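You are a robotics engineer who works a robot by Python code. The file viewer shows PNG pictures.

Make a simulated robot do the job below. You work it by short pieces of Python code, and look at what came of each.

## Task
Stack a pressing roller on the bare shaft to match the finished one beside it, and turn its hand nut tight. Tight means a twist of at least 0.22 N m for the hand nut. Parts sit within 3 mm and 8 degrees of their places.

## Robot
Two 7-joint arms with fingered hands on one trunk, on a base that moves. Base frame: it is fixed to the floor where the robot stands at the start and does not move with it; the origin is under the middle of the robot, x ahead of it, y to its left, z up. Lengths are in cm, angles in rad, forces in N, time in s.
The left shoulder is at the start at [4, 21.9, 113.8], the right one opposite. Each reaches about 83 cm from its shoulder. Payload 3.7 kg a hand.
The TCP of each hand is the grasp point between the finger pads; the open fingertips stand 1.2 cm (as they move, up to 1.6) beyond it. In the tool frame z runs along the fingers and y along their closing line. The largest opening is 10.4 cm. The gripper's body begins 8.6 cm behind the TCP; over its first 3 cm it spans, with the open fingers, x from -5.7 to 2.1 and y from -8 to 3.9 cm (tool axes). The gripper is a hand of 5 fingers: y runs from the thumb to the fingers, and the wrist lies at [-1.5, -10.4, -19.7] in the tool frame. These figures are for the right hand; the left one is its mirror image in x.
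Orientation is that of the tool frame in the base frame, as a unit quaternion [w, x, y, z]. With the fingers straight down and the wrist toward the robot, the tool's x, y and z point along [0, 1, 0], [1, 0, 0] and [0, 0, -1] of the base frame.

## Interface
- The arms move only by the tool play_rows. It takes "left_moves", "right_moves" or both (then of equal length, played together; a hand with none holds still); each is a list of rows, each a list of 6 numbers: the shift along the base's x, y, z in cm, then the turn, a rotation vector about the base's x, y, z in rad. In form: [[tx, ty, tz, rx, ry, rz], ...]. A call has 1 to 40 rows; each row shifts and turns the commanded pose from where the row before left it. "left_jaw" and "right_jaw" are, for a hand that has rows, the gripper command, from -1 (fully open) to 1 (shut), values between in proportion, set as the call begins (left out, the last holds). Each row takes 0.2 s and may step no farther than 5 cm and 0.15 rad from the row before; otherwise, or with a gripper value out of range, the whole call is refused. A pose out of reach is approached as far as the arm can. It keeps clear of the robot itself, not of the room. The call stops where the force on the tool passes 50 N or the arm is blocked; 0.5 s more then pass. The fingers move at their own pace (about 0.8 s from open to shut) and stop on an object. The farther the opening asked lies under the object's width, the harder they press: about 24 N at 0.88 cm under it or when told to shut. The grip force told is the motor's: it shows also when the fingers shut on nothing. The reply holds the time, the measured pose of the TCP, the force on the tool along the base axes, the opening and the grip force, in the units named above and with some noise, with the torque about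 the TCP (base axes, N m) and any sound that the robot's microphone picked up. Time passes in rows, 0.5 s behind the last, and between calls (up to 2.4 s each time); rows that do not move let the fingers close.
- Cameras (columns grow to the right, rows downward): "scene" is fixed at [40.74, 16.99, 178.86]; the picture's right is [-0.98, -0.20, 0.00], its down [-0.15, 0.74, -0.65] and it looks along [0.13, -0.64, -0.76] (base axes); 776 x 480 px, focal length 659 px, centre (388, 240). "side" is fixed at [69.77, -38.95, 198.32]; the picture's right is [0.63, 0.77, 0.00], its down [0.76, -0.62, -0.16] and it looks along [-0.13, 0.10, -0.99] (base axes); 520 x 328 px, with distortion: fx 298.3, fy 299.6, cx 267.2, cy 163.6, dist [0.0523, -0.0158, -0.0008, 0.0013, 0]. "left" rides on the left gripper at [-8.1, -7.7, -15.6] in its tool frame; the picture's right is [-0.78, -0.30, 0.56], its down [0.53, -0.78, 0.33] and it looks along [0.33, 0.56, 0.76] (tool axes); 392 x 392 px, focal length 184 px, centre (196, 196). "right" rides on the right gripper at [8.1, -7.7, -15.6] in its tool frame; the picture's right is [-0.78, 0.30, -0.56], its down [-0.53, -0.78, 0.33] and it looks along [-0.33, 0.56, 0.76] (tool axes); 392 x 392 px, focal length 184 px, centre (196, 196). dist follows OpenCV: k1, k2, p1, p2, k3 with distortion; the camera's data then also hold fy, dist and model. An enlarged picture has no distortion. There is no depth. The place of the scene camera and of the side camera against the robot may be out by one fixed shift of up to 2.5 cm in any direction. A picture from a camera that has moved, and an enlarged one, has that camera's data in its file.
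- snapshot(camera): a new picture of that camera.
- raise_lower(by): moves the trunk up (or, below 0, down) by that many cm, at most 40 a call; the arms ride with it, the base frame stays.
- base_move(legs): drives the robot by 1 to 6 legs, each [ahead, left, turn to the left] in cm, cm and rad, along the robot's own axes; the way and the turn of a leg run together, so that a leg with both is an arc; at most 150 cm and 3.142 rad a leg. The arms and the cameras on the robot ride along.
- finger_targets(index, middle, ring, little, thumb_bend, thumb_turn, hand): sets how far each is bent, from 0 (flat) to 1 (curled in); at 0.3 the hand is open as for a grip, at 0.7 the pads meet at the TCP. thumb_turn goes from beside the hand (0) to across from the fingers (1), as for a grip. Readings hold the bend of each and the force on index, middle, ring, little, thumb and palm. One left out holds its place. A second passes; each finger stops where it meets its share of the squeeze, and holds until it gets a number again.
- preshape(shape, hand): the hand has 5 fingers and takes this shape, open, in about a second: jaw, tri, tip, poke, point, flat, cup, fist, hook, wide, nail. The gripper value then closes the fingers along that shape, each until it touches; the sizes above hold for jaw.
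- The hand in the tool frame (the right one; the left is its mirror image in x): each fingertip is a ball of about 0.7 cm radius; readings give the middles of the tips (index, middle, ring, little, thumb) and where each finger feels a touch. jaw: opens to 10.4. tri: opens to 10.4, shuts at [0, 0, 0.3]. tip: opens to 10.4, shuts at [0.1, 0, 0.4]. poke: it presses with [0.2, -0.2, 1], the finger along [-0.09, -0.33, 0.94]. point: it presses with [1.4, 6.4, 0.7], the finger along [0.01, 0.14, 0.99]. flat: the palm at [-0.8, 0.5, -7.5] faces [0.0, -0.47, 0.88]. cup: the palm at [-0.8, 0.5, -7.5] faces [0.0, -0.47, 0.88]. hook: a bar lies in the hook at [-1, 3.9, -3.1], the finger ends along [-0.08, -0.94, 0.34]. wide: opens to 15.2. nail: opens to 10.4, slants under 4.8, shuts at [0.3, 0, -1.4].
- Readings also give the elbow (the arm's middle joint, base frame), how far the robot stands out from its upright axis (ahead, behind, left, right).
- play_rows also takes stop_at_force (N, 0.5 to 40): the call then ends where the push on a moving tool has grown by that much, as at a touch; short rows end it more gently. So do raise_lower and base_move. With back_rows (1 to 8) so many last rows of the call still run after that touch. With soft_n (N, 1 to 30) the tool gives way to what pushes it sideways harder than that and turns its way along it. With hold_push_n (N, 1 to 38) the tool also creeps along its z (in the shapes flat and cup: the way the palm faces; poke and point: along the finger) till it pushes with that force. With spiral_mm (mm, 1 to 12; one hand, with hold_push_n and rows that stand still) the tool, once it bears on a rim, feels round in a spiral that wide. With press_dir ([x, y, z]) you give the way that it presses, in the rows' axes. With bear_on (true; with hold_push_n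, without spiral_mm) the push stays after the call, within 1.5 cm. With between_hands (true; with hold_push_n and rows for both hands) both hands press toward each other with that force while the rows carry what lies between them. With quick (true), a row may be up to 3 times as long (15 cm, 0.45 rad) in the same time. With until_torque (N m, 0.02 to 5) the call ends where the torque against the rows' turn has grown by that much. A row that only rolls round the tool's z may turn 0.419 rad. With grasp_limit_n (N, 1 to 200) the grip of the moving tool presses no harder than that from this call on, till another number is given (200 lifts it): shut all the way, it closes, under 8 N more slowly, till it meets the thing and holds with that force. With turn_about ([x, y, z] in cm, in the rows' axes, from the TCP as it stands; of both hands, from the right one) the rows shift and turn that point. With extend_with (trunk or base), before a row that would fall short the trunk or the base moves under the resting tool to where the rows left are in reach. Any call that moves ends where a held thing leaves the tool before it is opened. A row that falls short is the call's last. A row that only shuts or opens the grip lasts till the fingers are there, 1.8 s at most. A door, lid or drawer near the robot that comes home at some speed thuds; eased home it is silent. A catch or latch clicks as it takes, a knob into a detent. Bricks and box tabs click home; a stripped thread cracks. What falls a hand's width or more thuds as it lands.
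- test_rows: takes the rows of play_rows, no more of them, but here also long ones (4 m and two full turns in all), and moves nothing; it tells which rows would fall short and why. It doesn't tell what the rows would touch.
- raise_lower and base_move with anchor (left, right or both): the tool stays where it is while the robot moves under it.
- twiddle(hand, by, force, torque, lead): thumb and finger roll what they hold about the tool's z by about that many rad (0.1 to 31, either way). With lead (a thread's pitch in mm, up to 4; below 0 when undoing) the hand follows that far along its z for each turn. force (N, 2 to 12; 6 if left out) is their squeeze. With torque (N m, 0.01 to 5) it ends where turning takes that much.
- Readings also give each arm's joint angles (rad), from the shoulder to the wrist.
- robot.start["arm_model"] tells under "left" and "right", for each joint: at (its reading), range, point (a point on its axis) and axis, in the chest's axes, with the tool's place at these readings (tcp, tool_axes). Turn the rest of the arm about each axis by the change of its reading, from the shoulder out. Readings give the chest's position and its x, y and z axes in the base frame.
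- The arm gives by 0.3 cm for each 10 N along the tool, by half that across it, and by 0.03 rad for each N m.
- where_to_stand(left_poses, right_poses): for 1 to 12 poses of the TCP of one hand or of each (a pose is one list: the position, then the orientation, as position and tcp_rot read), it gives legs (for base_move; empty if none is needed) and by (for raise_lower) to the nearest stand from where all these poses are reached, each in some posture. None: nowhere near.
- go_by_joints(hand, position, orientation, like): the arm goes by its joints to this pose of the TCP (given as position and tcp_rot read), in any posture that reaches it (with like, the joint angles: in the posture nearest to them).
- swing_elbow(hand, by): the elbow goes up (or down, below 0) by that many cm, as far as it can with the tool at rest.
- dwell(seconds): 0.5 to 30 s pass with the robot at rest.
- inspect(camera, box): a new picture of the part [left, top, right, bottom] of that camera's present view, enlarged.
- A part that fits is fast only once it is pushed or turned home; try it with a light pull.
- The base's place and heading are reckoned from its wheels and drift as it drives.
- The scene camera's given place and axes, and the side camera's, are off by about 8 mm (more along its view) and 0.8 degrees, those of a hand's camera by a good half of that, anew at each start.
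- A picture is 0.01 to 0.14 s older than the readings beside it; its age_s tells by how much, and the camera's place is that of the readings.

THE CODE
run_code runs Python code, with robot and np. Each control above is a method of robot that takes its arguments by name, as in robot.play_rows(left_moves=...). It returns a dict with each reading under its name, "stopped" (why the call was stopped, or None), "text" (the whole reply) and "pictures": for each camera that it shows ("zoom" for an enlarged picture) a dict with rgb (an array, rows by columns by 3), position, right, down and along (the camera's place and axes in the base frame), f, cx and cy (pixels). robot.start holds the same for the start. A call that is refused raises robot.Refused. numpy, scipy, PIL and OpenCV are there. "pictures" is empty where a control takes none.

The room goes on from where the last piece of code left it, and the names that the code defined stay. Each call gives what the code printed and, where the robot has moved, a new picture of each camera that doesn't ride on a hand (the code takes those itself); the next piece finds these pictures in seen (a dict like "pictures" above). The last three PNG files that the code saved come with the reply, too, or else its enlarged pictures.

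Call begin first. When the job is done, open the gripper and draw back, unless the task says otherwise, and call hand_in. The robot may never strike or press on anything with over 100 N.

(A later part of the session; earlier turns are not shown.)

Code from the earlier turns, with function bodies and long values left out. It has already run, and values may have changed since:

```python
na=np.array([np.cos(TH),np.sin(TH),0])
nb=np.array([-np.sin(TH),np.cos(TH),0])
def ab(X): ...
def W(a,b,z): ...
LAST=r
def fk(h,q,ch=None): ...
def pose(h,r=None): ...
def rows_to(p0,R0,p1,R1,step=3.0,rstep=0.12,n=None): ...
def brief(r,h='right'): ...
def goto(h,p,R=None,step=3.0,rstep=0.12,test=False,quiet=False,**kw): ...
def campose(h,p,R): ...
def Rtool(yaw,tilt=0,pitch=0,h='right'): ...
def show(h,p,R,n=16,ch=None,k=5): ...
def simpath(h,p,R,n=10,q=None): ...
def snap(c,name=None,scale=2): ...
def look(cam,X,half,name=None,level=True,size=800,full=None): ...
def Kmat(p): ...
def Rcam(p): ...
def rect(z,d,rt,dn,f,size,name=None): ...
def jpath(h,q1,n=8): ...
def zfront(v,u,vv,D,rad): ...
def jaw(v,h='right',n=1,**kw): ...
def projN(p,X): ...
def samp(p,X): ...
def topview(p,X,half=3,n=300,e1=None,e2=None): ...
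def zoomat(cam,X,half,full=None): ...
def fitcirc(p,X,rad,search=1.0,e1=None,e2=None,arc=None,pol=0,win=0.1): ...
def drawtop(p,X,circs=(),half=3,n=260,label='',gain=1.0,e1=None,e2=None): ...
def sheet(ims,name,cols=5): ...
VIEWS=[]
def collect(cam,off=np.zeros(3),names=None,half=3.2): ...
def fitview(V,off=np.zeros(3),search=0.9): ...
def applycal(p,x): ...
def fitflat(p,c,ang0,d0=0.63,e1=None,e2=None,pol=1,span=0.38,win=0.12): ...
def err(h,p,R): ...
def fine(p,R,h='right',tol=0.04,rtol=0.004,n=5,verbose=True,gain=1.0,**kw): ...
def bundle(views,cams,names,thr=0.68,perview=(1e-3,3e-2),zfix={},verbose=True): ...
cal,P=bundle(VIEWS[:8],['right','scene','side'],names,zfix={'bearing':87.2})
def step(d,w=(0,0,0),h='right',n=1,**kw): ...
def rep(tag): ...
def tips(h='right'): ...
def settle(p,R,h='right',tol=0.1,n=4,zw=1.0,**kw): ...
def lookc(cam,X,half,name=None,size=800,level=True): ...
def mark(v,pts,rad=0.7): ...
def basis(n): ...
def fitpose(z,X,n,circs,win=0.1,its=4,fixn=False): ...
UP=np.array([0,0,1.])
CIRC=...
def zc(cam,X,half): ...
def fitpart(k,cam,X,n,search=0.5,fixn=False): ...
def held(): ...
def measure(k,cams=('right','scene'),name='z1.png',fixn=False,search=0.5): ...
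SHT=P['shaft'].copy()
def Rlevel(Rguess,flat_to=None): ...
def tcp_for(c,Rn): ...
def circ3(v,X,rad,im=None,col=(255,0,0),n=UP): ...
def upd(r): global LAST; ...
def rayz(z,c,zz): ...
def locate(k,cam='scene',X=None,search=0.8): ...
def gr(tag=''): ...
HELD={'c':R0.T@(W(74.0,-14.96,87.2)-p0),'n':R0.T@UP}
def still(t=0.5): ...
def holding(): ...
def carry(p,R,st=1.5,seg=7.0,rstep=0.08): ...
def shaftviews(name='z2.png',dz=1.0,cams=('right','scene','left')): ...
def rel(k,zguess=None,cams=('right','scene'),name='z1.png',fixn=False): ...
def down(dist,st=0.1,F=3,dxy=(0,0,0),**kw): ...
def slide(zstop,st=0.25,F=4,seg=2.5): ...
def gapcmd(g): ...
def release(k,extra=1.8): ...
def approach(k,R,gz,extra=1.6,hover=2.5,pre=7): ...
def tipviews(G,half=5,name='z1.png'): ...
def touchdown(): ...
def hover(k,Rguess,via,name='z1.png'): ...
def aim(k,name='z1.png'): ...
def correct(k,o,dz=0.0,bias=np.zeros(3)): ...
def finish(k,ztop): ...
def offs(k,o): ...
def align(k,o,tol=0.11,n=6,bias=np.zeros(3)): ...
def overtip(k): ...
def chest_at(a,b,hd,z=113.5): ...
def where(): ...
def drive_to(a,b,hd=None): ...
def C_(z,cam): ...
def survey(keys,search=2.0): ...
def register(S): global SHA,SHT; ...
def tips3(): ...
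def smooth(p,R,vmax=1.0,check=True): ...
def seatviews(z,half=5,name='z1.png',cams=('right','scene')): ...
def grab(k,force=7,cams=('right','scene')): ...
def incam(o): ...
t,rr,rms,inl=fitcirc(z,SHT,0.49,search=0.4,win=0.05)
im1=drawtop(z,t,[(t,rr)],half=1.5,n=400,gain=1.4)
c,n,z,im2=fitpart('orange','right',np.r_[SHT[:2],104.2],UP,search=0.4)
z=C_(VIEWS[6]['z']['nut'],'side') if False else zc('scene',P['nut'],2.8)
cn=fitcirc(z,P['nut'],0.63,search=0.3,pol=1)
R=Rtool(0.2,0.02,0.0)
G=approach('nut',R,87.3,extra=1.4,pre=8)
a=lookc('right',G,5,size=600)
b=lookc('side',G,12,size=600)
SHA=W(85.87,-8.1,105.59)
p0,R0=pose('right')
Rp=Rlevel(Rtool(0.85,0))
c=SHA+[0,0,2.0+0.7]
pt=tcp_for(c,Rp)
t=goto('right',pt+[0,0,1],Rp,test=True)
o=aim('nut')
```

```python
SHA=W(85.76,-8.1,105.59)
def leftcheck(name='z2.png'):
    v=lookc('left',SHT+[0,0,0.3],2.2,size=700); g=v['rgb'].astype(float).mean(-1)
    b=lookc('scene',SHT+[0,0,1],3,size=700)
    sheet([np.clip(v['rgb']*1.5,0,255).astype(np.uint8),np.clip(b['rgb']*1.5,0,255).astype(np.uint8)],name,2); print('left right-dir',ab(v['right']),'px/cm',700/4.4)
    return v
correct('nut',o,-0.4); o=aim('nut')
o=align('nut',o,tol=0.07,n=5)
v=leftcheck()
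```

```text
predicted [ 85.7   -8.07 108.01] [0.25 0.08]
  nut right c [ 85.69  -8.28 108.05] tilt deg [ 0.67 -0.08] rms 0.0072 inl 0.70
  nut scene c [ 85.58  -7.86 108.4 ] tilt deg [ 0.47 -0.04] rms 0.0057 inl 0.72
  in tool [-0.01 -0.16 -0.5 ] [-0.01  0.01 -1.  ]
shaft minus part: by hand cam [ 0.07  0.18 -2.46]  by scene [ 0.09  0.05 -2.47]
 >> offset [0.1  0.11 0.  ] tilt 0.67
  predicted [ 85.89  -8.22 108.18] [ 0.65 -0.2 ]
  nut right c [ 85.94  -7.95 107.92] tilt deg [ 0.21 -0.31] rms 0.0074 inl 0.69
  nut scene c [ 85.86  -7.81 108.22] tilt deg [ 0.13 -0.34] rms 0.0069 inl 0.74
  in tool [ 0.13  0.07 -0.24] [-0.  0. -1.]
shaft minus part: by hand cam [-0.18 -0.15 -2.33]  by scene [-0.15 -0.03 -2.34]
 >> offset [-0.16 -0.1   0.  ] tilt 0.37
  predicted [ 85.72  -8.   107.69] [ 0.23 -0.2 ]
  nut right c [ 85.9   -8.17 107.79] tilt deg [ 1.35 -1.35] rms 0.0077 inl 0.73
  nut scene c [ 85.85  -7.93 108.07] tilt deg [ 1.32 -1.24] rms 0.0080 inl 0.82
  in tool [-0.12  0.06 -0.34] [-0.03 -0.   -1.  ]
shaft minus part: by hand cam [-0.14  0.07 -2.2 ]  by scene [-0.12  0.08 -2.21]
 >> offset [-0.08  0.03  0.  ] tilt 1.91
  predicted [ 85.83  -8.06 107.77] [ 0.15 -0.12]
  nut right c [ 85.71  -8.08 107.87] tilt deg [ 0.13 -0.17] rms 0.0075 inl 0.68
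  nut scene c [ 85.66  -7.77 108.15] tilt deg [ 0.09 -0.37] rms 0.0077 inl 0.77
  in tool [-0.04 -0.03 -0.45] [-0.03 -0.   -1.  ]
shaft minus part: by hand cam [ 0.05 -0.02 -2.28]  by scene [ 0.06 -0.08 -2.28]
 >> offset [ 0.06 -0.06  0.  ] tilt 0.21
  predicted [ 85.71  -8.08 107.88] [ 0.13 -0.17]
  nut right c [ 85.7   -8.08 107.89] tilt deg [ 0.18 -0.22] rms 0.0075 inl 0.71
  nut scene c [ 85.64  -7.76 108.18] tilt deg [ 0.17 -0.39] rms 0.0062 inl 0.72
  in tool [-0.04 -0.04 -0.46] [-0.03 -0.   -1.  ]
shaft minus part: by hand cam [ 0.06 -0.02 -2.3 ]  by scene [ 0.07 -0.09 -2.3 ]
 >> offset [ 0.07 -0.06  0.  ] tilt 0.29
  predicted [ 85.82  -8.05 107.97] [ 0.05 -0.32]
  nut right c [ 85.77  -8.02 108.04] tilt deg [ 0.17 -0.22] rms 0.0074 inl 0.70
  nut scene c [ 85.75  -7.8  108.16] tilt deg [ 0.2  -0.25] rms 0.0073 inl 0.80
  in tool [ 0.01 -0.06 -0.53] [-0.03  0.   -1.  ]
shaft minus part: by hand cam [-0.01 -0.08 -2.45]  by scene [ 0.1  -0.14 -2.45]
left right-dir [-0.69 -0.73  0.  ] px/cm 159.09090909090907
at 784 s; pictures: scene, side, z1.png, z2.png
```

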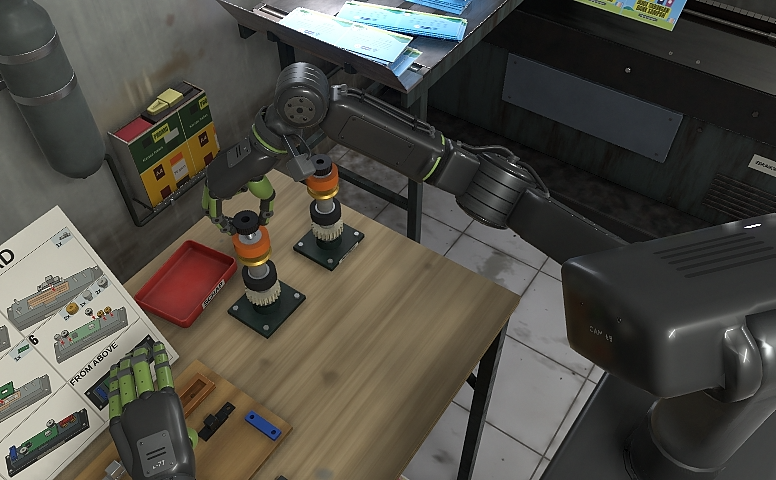

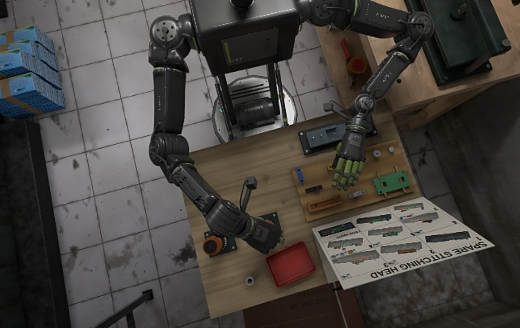

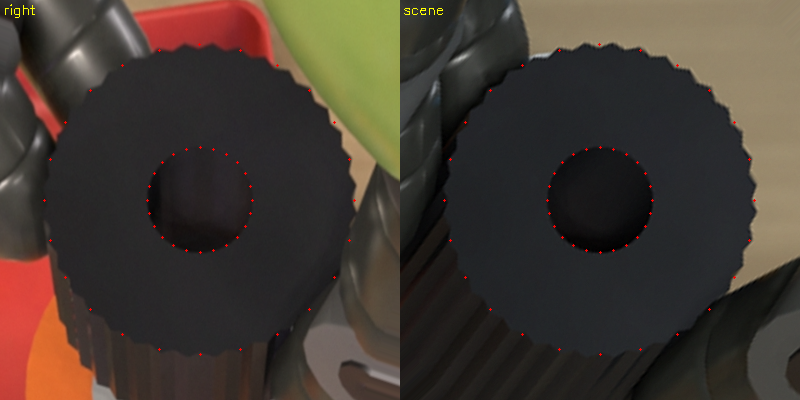

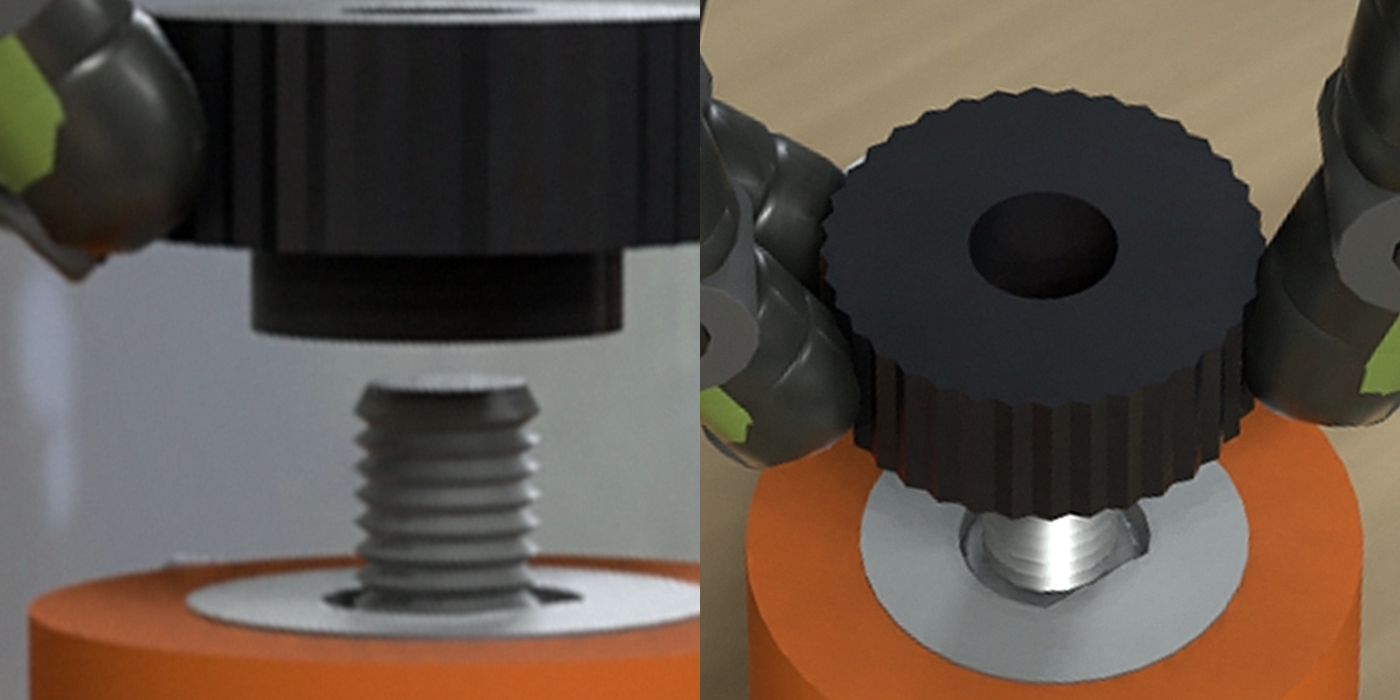

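```python
r=down(0.2,st=0.07,dxy=W(0.03,-0.08,0),F=2.5)
r=down(0.9,st=0.06,F=2.5); still(); gr()
o=aim('nut'); incam(o)
v=leftcheck()
```

```text
t 784.9 z 107.26 gap 2.97 ff 4.0 3.8 7.3 tips [0.95, 2.1, 0.43] [0.04, -2.42, 0.26] touch [[0.65, 1.64, 0.37], [-0.57, 1.9, 0.49], [0.09, -1.9, 0.24]] F [-0.3, -0.7, -0.5]
!! stopped in row 9 (right hand): the force on the tool changed by as much as was asked; the commanded pose now lies on the row's line, as far along as the tool got {}
 t 787.3 z 107.00 gap 3.01 ff 4.3 4.9 7.4 tips [0.95, 2.1, 0.43] [0.08, -2.42, 0.3] touch [[0.66, 1.78, 0.47], [-0.59, 1.81, 0.35], [0.11, -1.93, 0.25]] F [0.5, -0.4, -2.0]
 t 787.8 z 107.02 gap 2.99 ff 4.2 4.8 7.4 tips [0.95, 2.1, 0.43] [0.08, -2.42, 0.3] touch [[0.55, 1.7, 0.36], [-0.58, 1.8, 0.37], [0.02, -1.9, 0.22]] F [0.98, -0.29, -1.82]
  predicted [ 85.67  -8.24 107.55] [ 0.17 -0.22]
  nut right c [ 85.65  -8.02 107.4 ] tilt deg [-1.    0.43] rms 0.0074 inl 0.69
  nut scene c [ 85.72  -7.95 107.59] tilt deg [-0.84  0.35] rms 0.0063 inl 0.77
  in tool [ 0.17  0.1  -0.39] [-0.01 -0.   -1.  ]
shaft minus part: by hand cam [ 0.11 -0.08 -1.81]  by scene [ 0.08  0.05 -1.81]
  IN CAM (tool axes) [-8.368, 7.62, 15.683] [-0.024, 3.795, 18.964]
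left right-dir [-0.69 -0.73  0.  ] px/cm 159.09090909090907
at 788 s; pictures: scene, side, z1.png, z2.png
```

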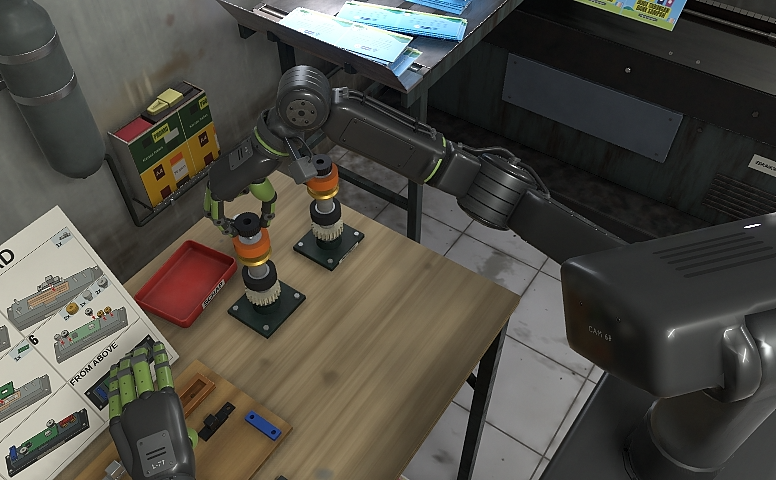

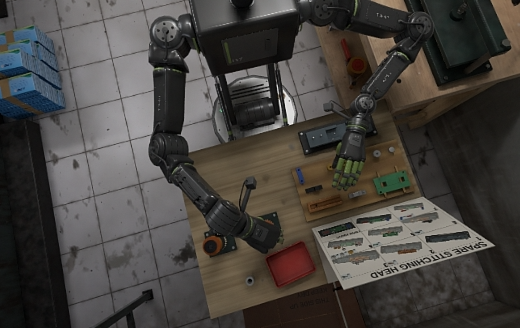

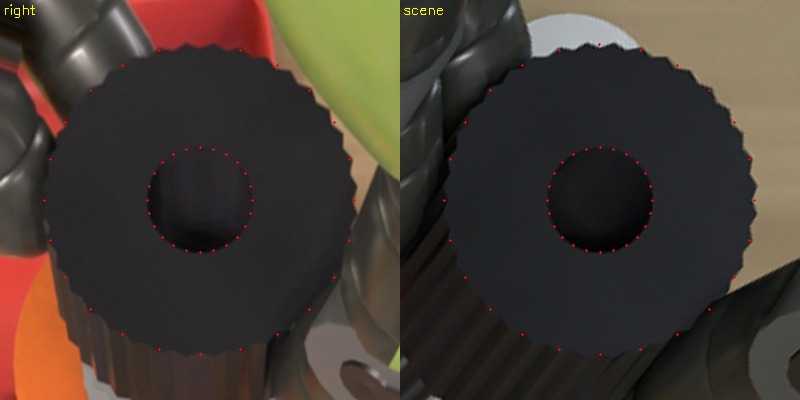

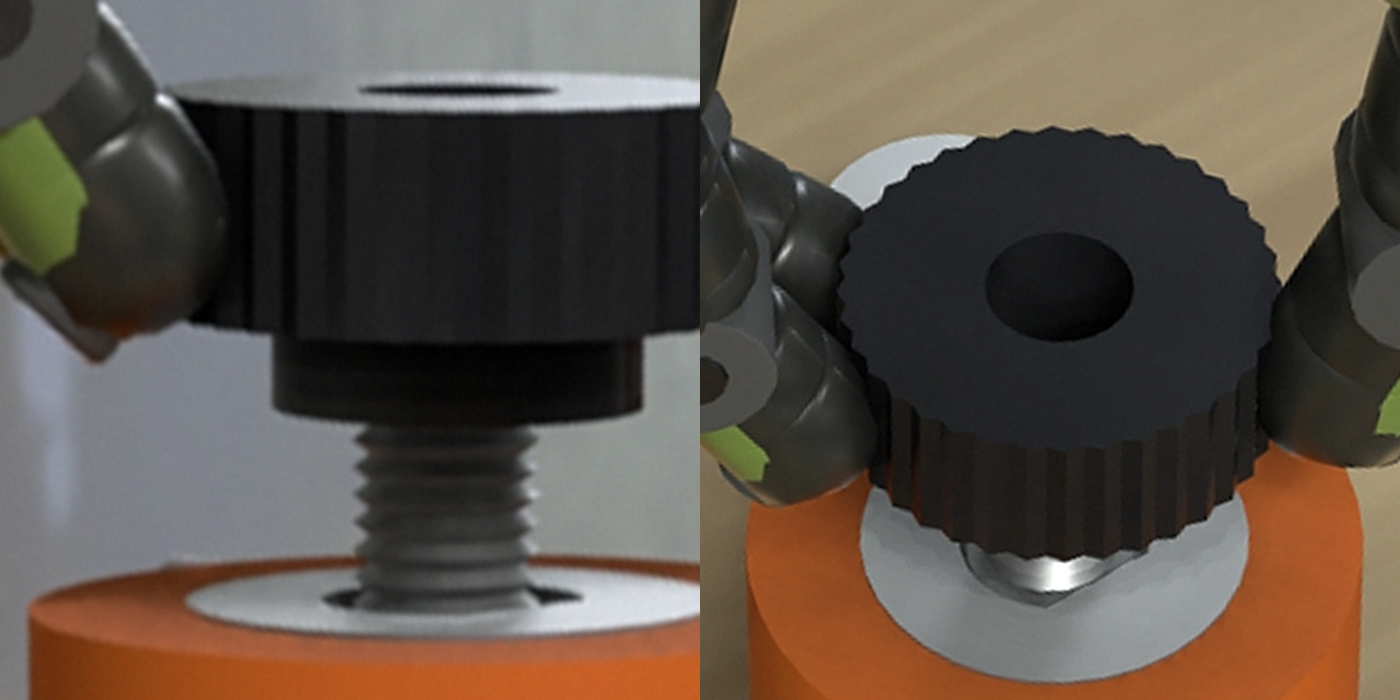

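```python
step(W(0.06,0.02,0)); still(); gr()
r=upd(robot.play_rows(right_moves=[[0]*6]*5,hold_push_n=3.5,press_dir=[0,0,-1])); gr(); brief(r)
v=leftcheck('z3.png')
t=robot.test_rows(right_moves=[[0,0,0,0,0,-0.08]]*20); print(t['text'])
```

```text
t 788.9 z 107.02 gap 2.98 ff 3.9 4.5 7.8 tips [0.95, 2.1, 0.43] [0.08, -2.42, 0.3] touch [[0.61, 1.66, 0.39], [-0.62, 1.8, 0.43], [0.14, -1.88, 0.25]] F [0.32, 0.05, -1.05]
 t 790.1 z 106.63 gap 3.04 ff 4.1 5.2 8.1 tips [0.95, 2.1, 0.43] [0.08, -2.42, 0.3] touch [[0.56, 1.67, 0.32], [-0.65, 1.7, 0.4], [0.1, -1.95, 0.33]] F [-0.11, 0.01, -0.51]
right t 790.1 ab [ 85.83  -8.22 106.63] F [-0.1, -0.5, 2.0] T [0.0, -0.02, 0.03] gap 3.04 grip 8.4 ff [4.1, 5.2, 0.0, 0.0, 8.1, 0.0] q [1.384, 0.297, -0.803, 1.11, 1.182, -1.457, -0.264] elb [ 56.73 -29.31 113.02] stopped None
    left_mean force : [-0.11, -0.24, 0.14]
    right_mean force : [-0.11, 0.01, -0.51]
    right_touch : [[0.56, 1.67, 0.32], [-0.65, 1.7, 0.4], None, None, [0.1, -1.95, 0.33]]
    right joints allow a turn about the tool's z of : [2.269, -0.698]
left right-dir [-0.69 -0.73  0.  ] px/cm 159.09090909090907
every row is in reach
right fingertips at the last pose, as now bent (base frame): [[76.6, -44.2, 105.9], [75.0, -45.0, 105.9], [72.7, -43.1, 113.0], [71.5, -43.4, 113.5], [74.1, -40.4, 106.0]]
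at 790 s; pictures: scene, side, z3.png
```

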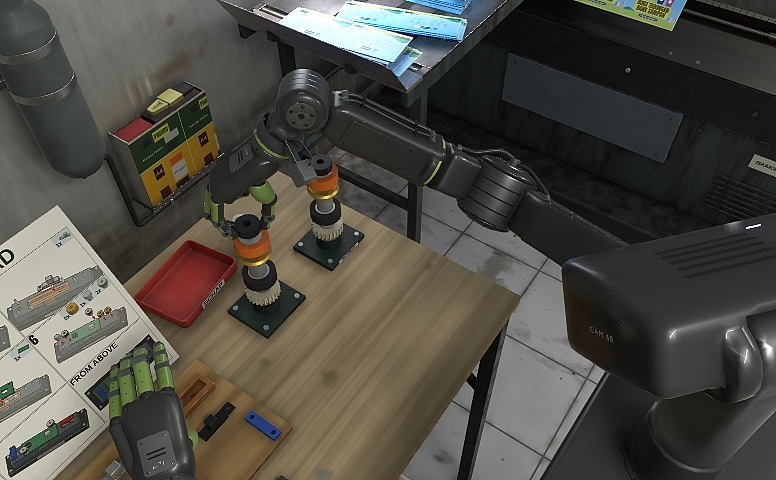

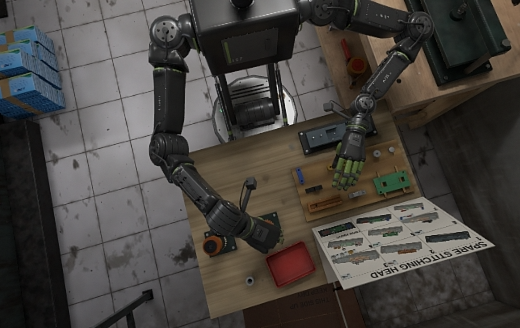

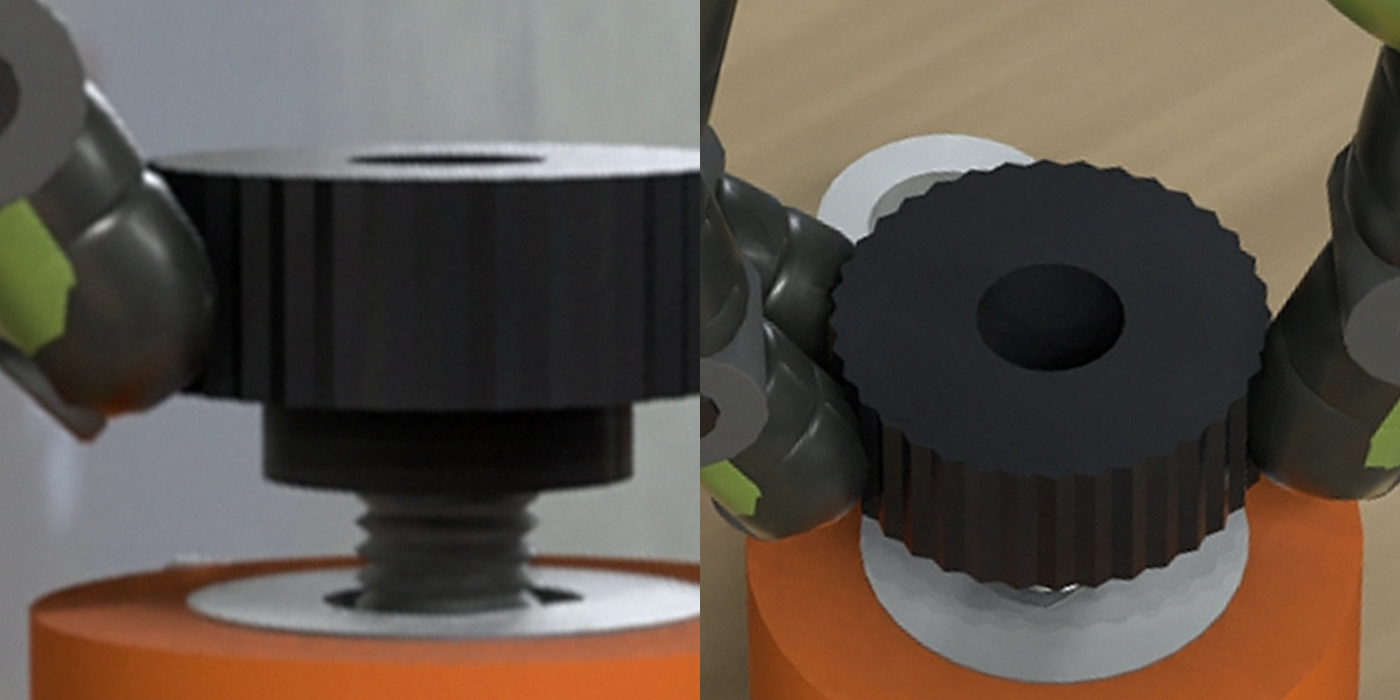

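```python
def nutgap(name='z2.png',show=True):
    """gap between the nut's hub and the roller, from the left camera"""
    X=SHT+W(-0.45,-0.45,0.0)
    v=lookc('left',X,2.4,size=720); g=v['rgb'].astype(float).mean(-1)
    if name:
        b=lookc('scene',SHT+[0,0,0.5],3.2,size=720)
        sheet([np.clip(v['rgb']*1.5,0,255).astype(np.uint8),np.clip(b['rgb']*1.5,0,255).astype(np.uint8)],name,2)
    return v
v=nutgap('z1.png')
r=upd(robot.play_rows(right_moves=[[0,0,0,0,0,-0.08]]*19,hold_push_n=3.5,press_dir=[0,0,-1],until_torque=0.12)); gr(); brief(r)
still(); brief(LAST)
v=nutgap('z2.png')
```

```text
t 794.3 z 106.44 gap 3.15 ff 5.2 5.0 7.6 tips [0.95, 2.1, 0.43] [0.08, -2.42, 0.3] touch [[0.67, 1.67, 0.42], [-0.61, 1.76, 0.27], [0.15, -1.86, 0.3]] F [2.0, -1.3, 2.0]
right t 794.3 ab [ 85.88  -8.24 106.44] F [2.0, -1.3, 2.0] T [0.01, 0.02, 0.07] gap 3.15 grip 8.4 ff [5.2, 5.0, 0.0, 0.0, 7.6, 0.0] q [1.445, 0.059, -0.958, 1.086, 0.442, -1.922, 1.227] elb [ 57.68 -21.53 113.98] stopped None
    right_touch : [[0.67, 1.67, 0.42], [-0.61, 1.76, 0.27], None, None, [0.15, -1.86, 0.3]]
    right joints allow a turn about the tool's z of : [0.524, -2.094]
right t 794.8 ab [ 85.87  -8.25 106.44] F [1.5, -1.8, 2.5] T [0.06, -0.01, 0.02] gap 3.15 grip 8.4 ff [5.2, 5.0, 0.0, 0.1, 7.6, 0.1] q [1.445, 0.058, -0.958, 1.084, 0.442, -1.922, 1.227] elb [ 57.68 -21.53 113.98] stopped None
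    left_mean force : [-0.27, 0.1, 0.14]
    right_mean force : [1.79, -0.51, 2.61]
    right_touch : [[0.68, 1.72, 0.43], [-0.66, 1.86, 0.31], None, None, [0.13, -1.86, 0.29]]
at 795 s; pictures: scene, side, z1.png, z2.png
```

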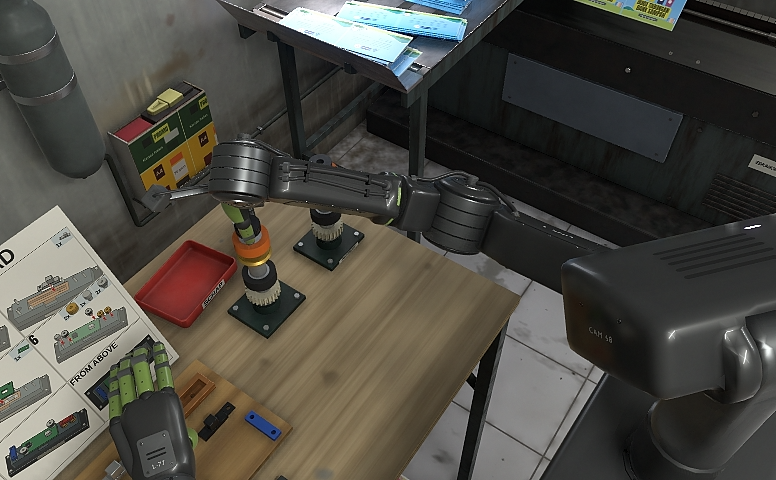

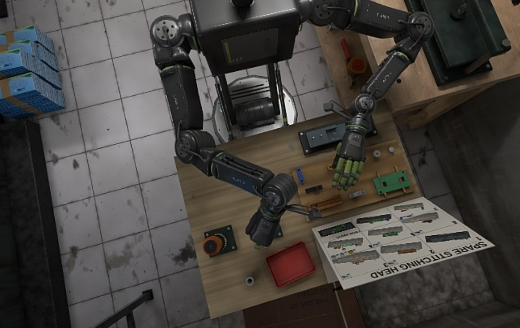

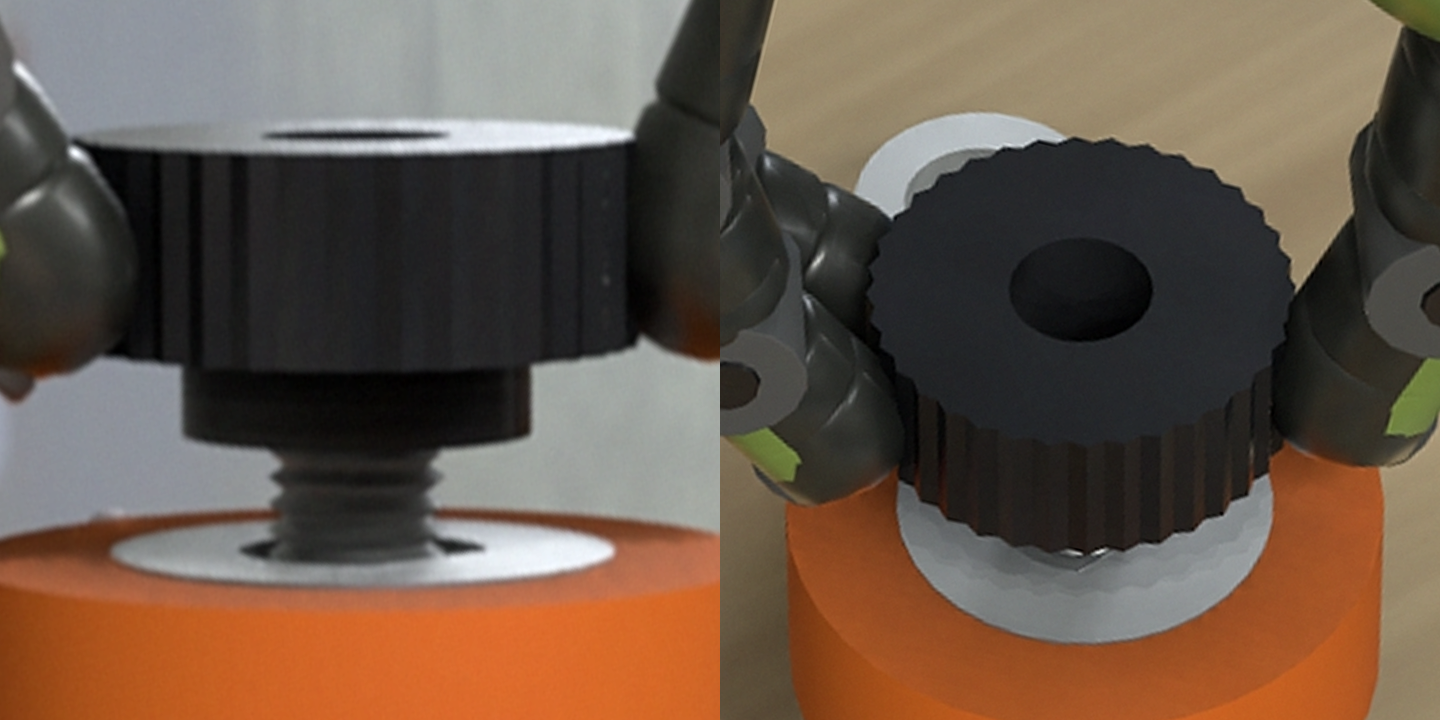

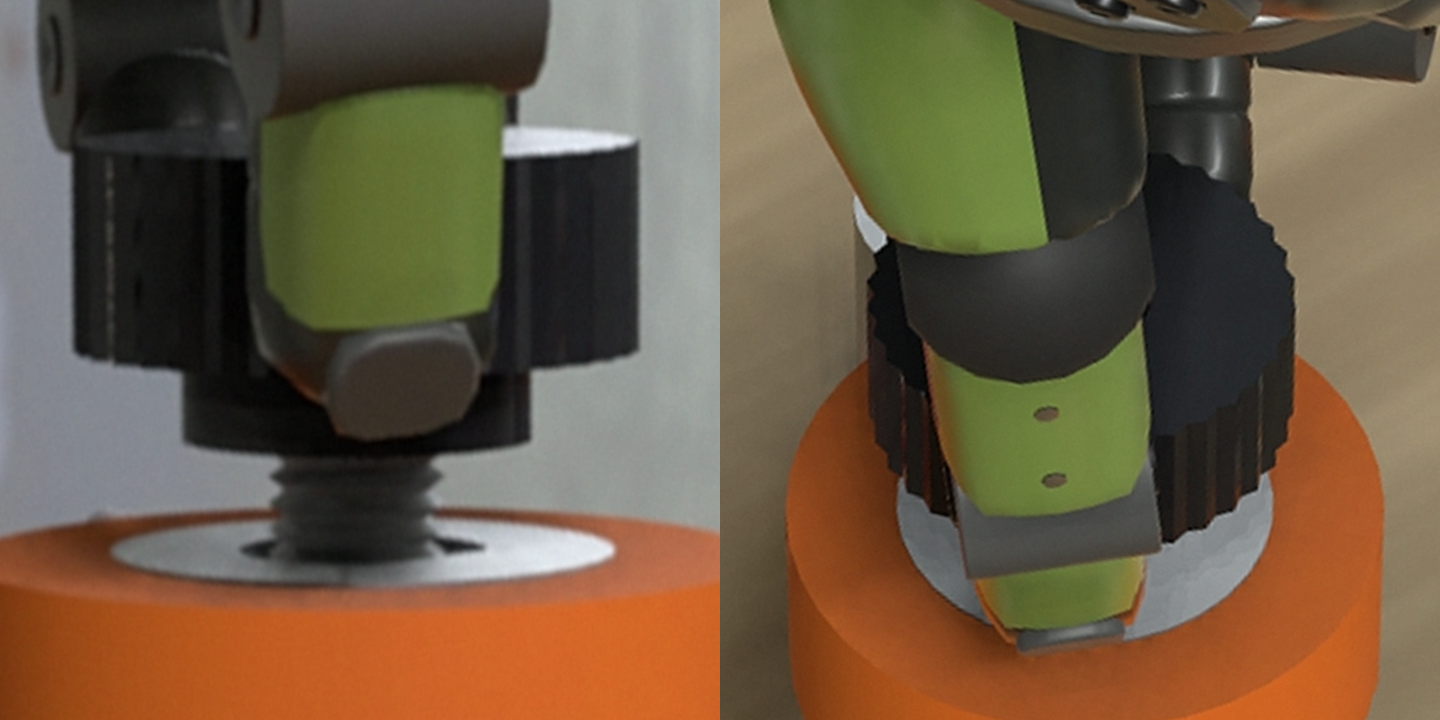

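```python
jaw(gapcmd(5.6),n=3); gr('open')
NUT=W(85.85,-8.15,106.92)
R=Rtool(0.35,0)
goto('right',NUT+[0,0,-0.25],R,rstep=0.1,quiet=True)
upd(robot.preshape(shape='tip',hand='right'))
jaw(gapcmd(5.0),n=3); still()
c,n,z,im=fitpart('nut','right',NUT,UP,search=0.4,fixn=True); c=rayz(z,c,106.92); print(ab(c))
NUT=c
settle(NUT+[0,0,-0.25],R,tol=0.1); still(); gr(); print([ab(t) for t in tips()])
v=nutgap('z1.png')
r=upd(robot.twiddle(hand='right',by=6.3,force=5,torque=0.1,lead=1.75)); print(r['text'])
v=nutgap('z2.png')
```

```text
open t 796.9 z 106.43 gap 5.61 ff 0.1 0.1 0.0 tips [0.73, 3.46, 0.36] [-0.02, -3.66, 0.23] touch [] F [0.58, -0.07, 0.55]
  nut right c [ 85.88  -8.   106.94] tilt deg [ 0. -0.] rms 0.0071 inl 0.58
[ 85.9   -8.01 106.92]
   err [-0.03, 0.01, -0.09] [0.0058, 0.0026, 0.003]
 t 804.7 z 106.73 gap 4.98 ff 0.1 0.1 0.0 tips [-0.07, 3.21, 0.42] [0.06, -3.3, 0.23] touch [] F [0.39, -0.06, 0.34]
[array([ 88.97,  -7.01, 106.32]), array([ 82.8 ,  -9.1 , 106.49])]
time: 829.8
left_position: [75.77, -15.79, 104.81]
left_tcp_rot: [0.426, 0.859, 0.268, 0.097]
left_ft_force: [0.6, 0.2, 0.4]
left_mean force: [0.0, -0.12, 0.06]
left_ft_torque: [-0.04, 0.04, 0.01]
left_finger_gap: 10.38
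left_gripper_force: 0.0
left_shape: jaw
left_bend: [0.3, 0.3, 0.3, 0.3, 0.3, 0.97]
left_finger forces: [0.0, 0.1, 0.0, 0.1, 0.0, 0.0]
left_fingertips: [[-0.54, 5.84, 0.26], [1.09, 5.94, 0.48], [2.82, 5.97, -0.03], [4.4, 5.68, -1.87], [0.0, -5.93, 0.25]]
left_joint angles: [0.829, 1.204, -1.044, 2.169, -0.264, -0.356, 1.597]
left_elbow: [57.17, 31.78, 109.64]
right_position: [75.08, -42.53, 106.51]
right_tcp_rot: [0.003, 0.733, 0.68, -0.001]
right_ft_force: [-1.1, 0.0, 0.3]
right_mean force: [-0.83, -0.08, 0.07]
right_ft_torque: [-0.01, 0.03, -0.03]
right_finger_gap: 3.66
right_gripper_force: 0.0
right_shape: tip
right_bend: [0.54, 0.94, 0.96, 0.98, 0.58, 1.0]
right_finger forces: [0.1, 0.0, 0.0, 0.0, 0.1, 0.1]
right_fingertips: [[0.52, 2.76, 0.51], [-0.83, -0.28, -5.01], [-2.5, -0.59, -5.68], [-3.6, -0.68, -6.5], [-0.48, -2.86, 0.47]]
right_joint angles: [1.377, 0.325, -0.913, 1.288, 0.93, -1.466, 0.365]
right_elbow: [38.73, -50.2, 112.91]
trunk travel left (down, up): [-41.5, 5.7]
robot x, y, heading: [21.74, -7.78, -0.453]
stands out: [68.1, 33.3, 58.3, 38.3]
chest position: [22.07, -7.69, 117.73]
chest axes: [[0.8975, -0.441, -0.0025], [0.441, 0.8975, -0.001], [0.0027, -0.0002, 1.0]]
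fingers rolled: 6.283
strokes: 11
at 830 s; pictures: scene, side, z1.png, z2.png
```

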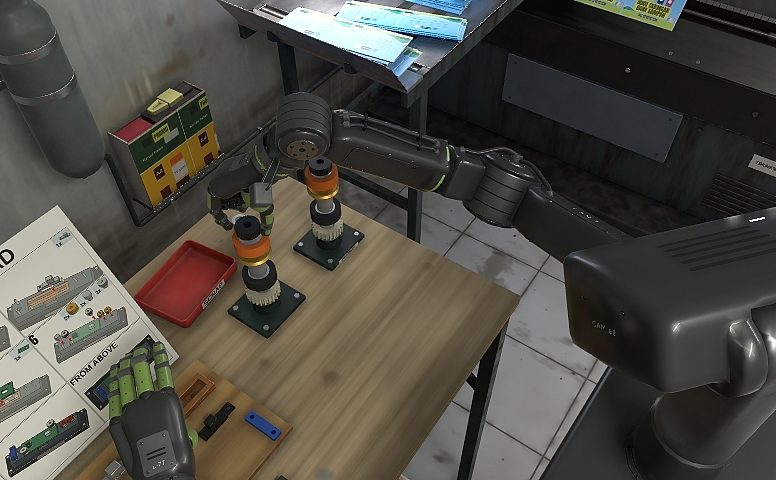

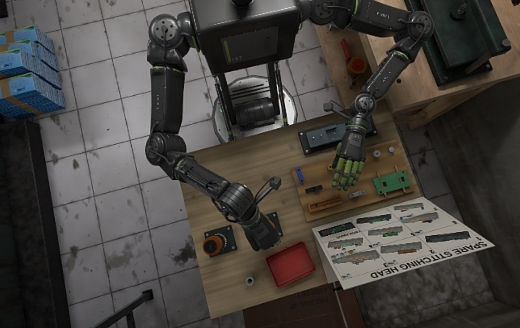

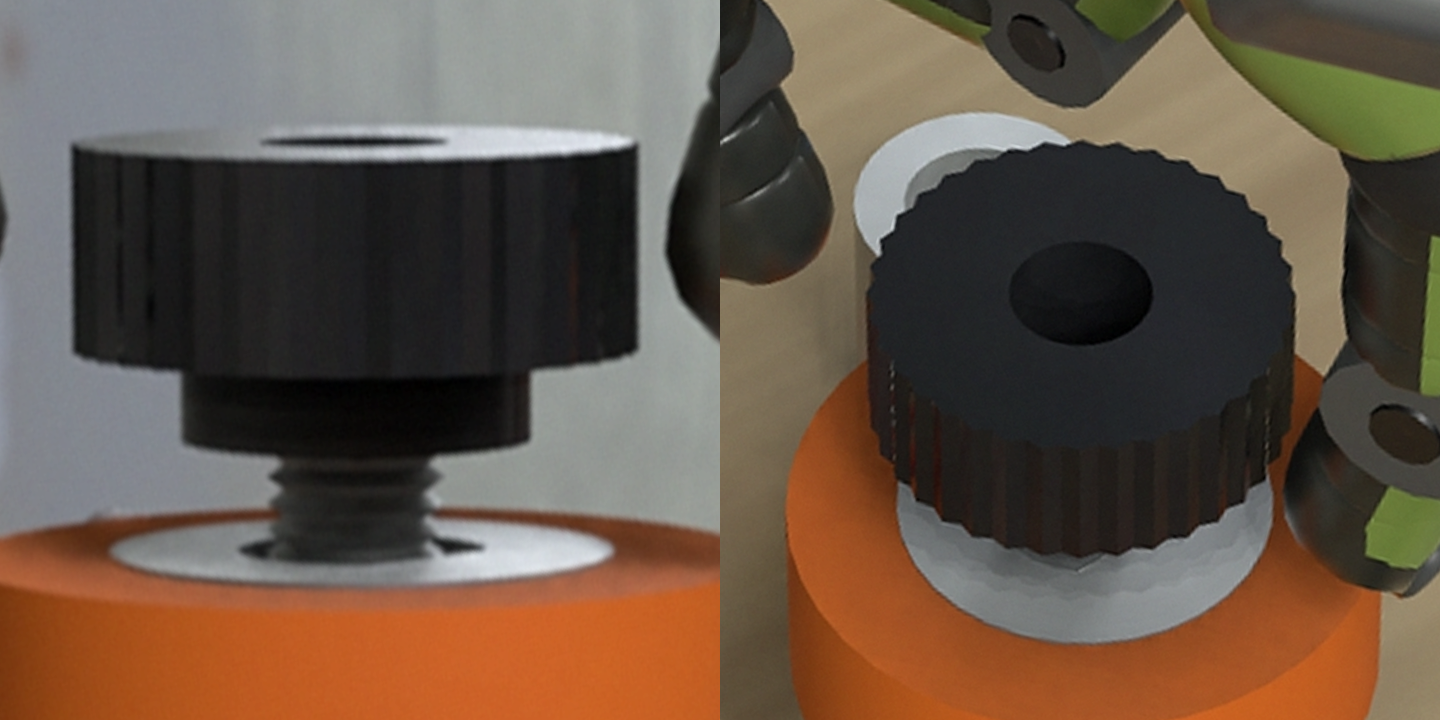

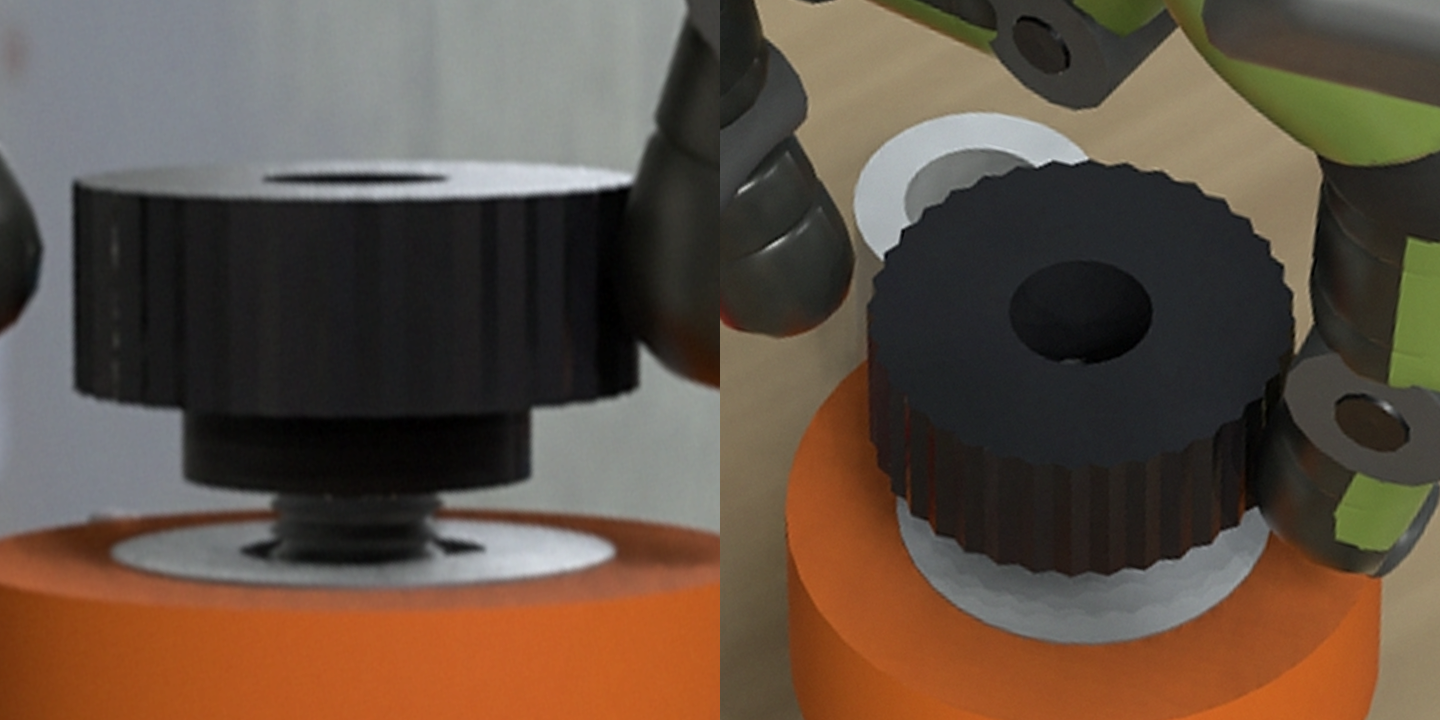

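```python
r=upd(robot.twiddle(hand='right',by=15,force=5,torque=0.1,lead=2.2)); brief(r); print(r['text'][-300:])
v=nutgap('z2.png')
```

```text
!! the twist at the wrist rose to the torque asked for {}
right t 877.1 ab [ 85.86  -7.91 105.96] F [-0.5, -0.5, 0.3] T [-0.01, -0.05, 0.01] gap 5.55 grip 0.1 ff [0.0, 0.0, 0.1, 0.1, 0.0, 0.0] q [1.367, 0.319, -0.913, 1.295, 0.918, -1.471, 0.375] elb [ 56.06 -29.58 113.15] stopped the twist at the wrist rose to the torque asked for
    fingers rolled : 11.502
    strokes : 18
x, y, heading: [21.74, -7.78, -0.453]
stands out: [68.2, 33.3, 58.3, 38.2]
chest position: [22.06, -7.69, 117.73]
chest axes: [[0.8974, -0.4411, -0.0025], [0.4411, 0.8974, -0.001], [0.0027, -0.0002, 1.0]]
fingers rolled: 11.502
strokes: 18
stopped: the twist at the wrist rose to the torque asked for
at 877 s; pictures: scene, side, z2.png
```

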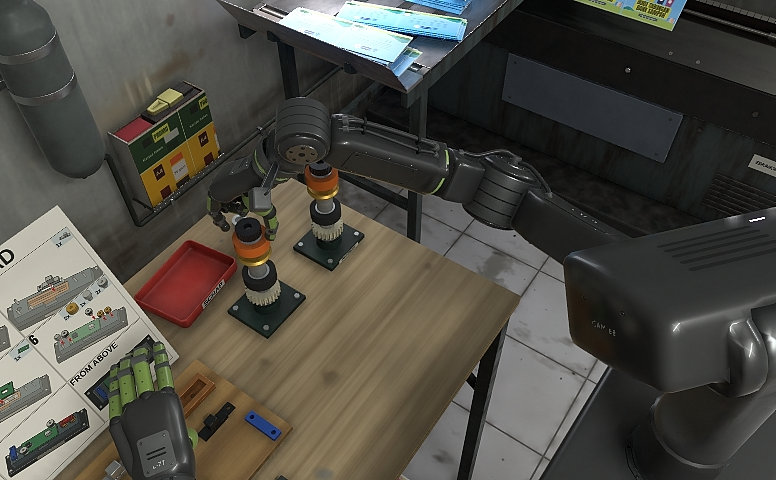

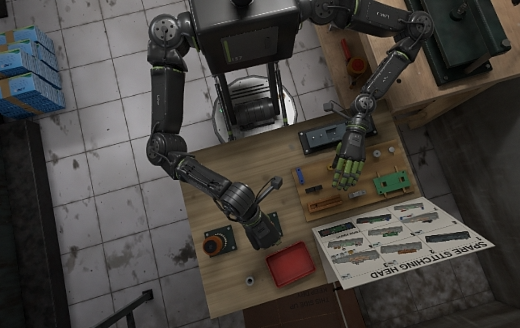

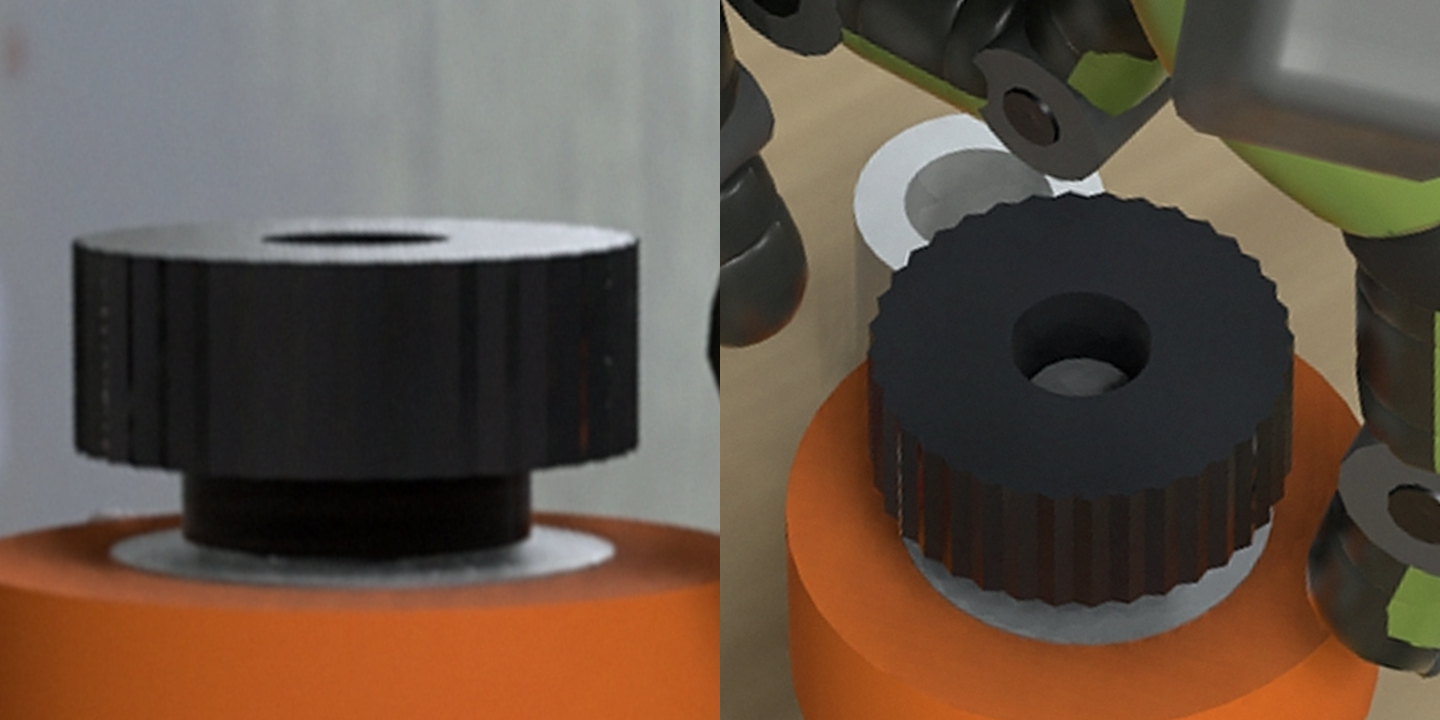

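```python
def torque(n=4):
    T=[];Fm=[]
    for i in range(n):
        still(); T.append(LAST['right_ft_torque']); Fm.append(LAST['right_mean force'])
    T=np.mean(T,0); Fm=np.mean(Fm,0); p0,R0=pose('right')
    Tz=T[2]+np.cross((p0-NUT)/100,Fm)[2]
    yaw=np.arctan2(R0[:,1]@nb,R0[:,1]@na)
    print('   yaw %.3f torque about the shaft %.3f'%(yaw,Tz),'T',T,'F',Fm,'ff',LAST['right_finger forces'],'grip',LAST['right_gripper_force']); return Tz
NUT=W(85.86,-8.1,106.3)
step([0,0,0.5])
upd(robot.preshape(shape='tri',hand='right'))
def regrip(force,yaw=0.8):
    jaw(gapcmd(5.4),n=2)
    R=Rtool(yaw,0); p=NUT+[0,0,-0.22]
    goto('right',p,R,rstep=0.12,quiet=True); settle(p,R,tol=0.13,n=3)
    t0=torque(3)
    jaw(1,n=2,grasp_limit_n=force); still(1.0); gr('shut')
    return t0
t0=regrip(10); torque()
r=upd(robot.play_rows(right_moves=[[0,0,-0.002,0,0,-0.05]]*28,until_torque=0.15)); gr(); torque()
v=nutgap('z2.png')
```

```text
err [-0.05, -0.1, 0.05] [-0.0039, -0.0022, 0.0026]
   yaw 0.797 torque about the shaft 0.000 T [-0.01  0.02  0.  ] F [0.16 0.17 0.22] ff [0.0, 0.0, 0.0, 0.0, 0.0, 0.0] grip 0.0
shut t 886.9 z 106.03 gap 2.81 ff 5.4 4.4 9.8 tips [0.84, 2.02, 0.45] [0.05, -2.54, 0.32] touch [[0.67, 1.47, 0.45], [-0.86, 1.64, 0.37], [-0.13, -2.02, 0.29]] F [-0.72, 0.24, -0.06]
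   yaw 0.796 torque about the shaft -0.032 T [ 0.02 -0.01 -0.03] F [-0.61  0.46 -0.17] ff [5.4, 4.4, 0.1, 0.0, 9.8, 0.1] grip 9.6
!! stopped in row 5 (right hand): the torque grew by the amount asked; the commanded pose is now the measured one {}
 t 890.5 z 105.91 gap 2.75 ff 5.1 5.3 9.5 tips [0.95, 1.77, 0.42] [-0.18, -2.45, 0.3] touch [[0.65, 1.42, 0.42], [-0.79, 1.71, 0.35], [-0.2, -1.97, 0.31]] F [-1.0, 0.7, 1.4]
   yaw 0.609 torque about the shaft 0.227 T [-0.01 -0.02  0.23] F [-0.89  0.62  0.03] ff [5.3, 5.6, 0.1, 0.0, 9.7, 0.0] grip 10.3
at 893 s; pictures: scene, side, z2.png
```

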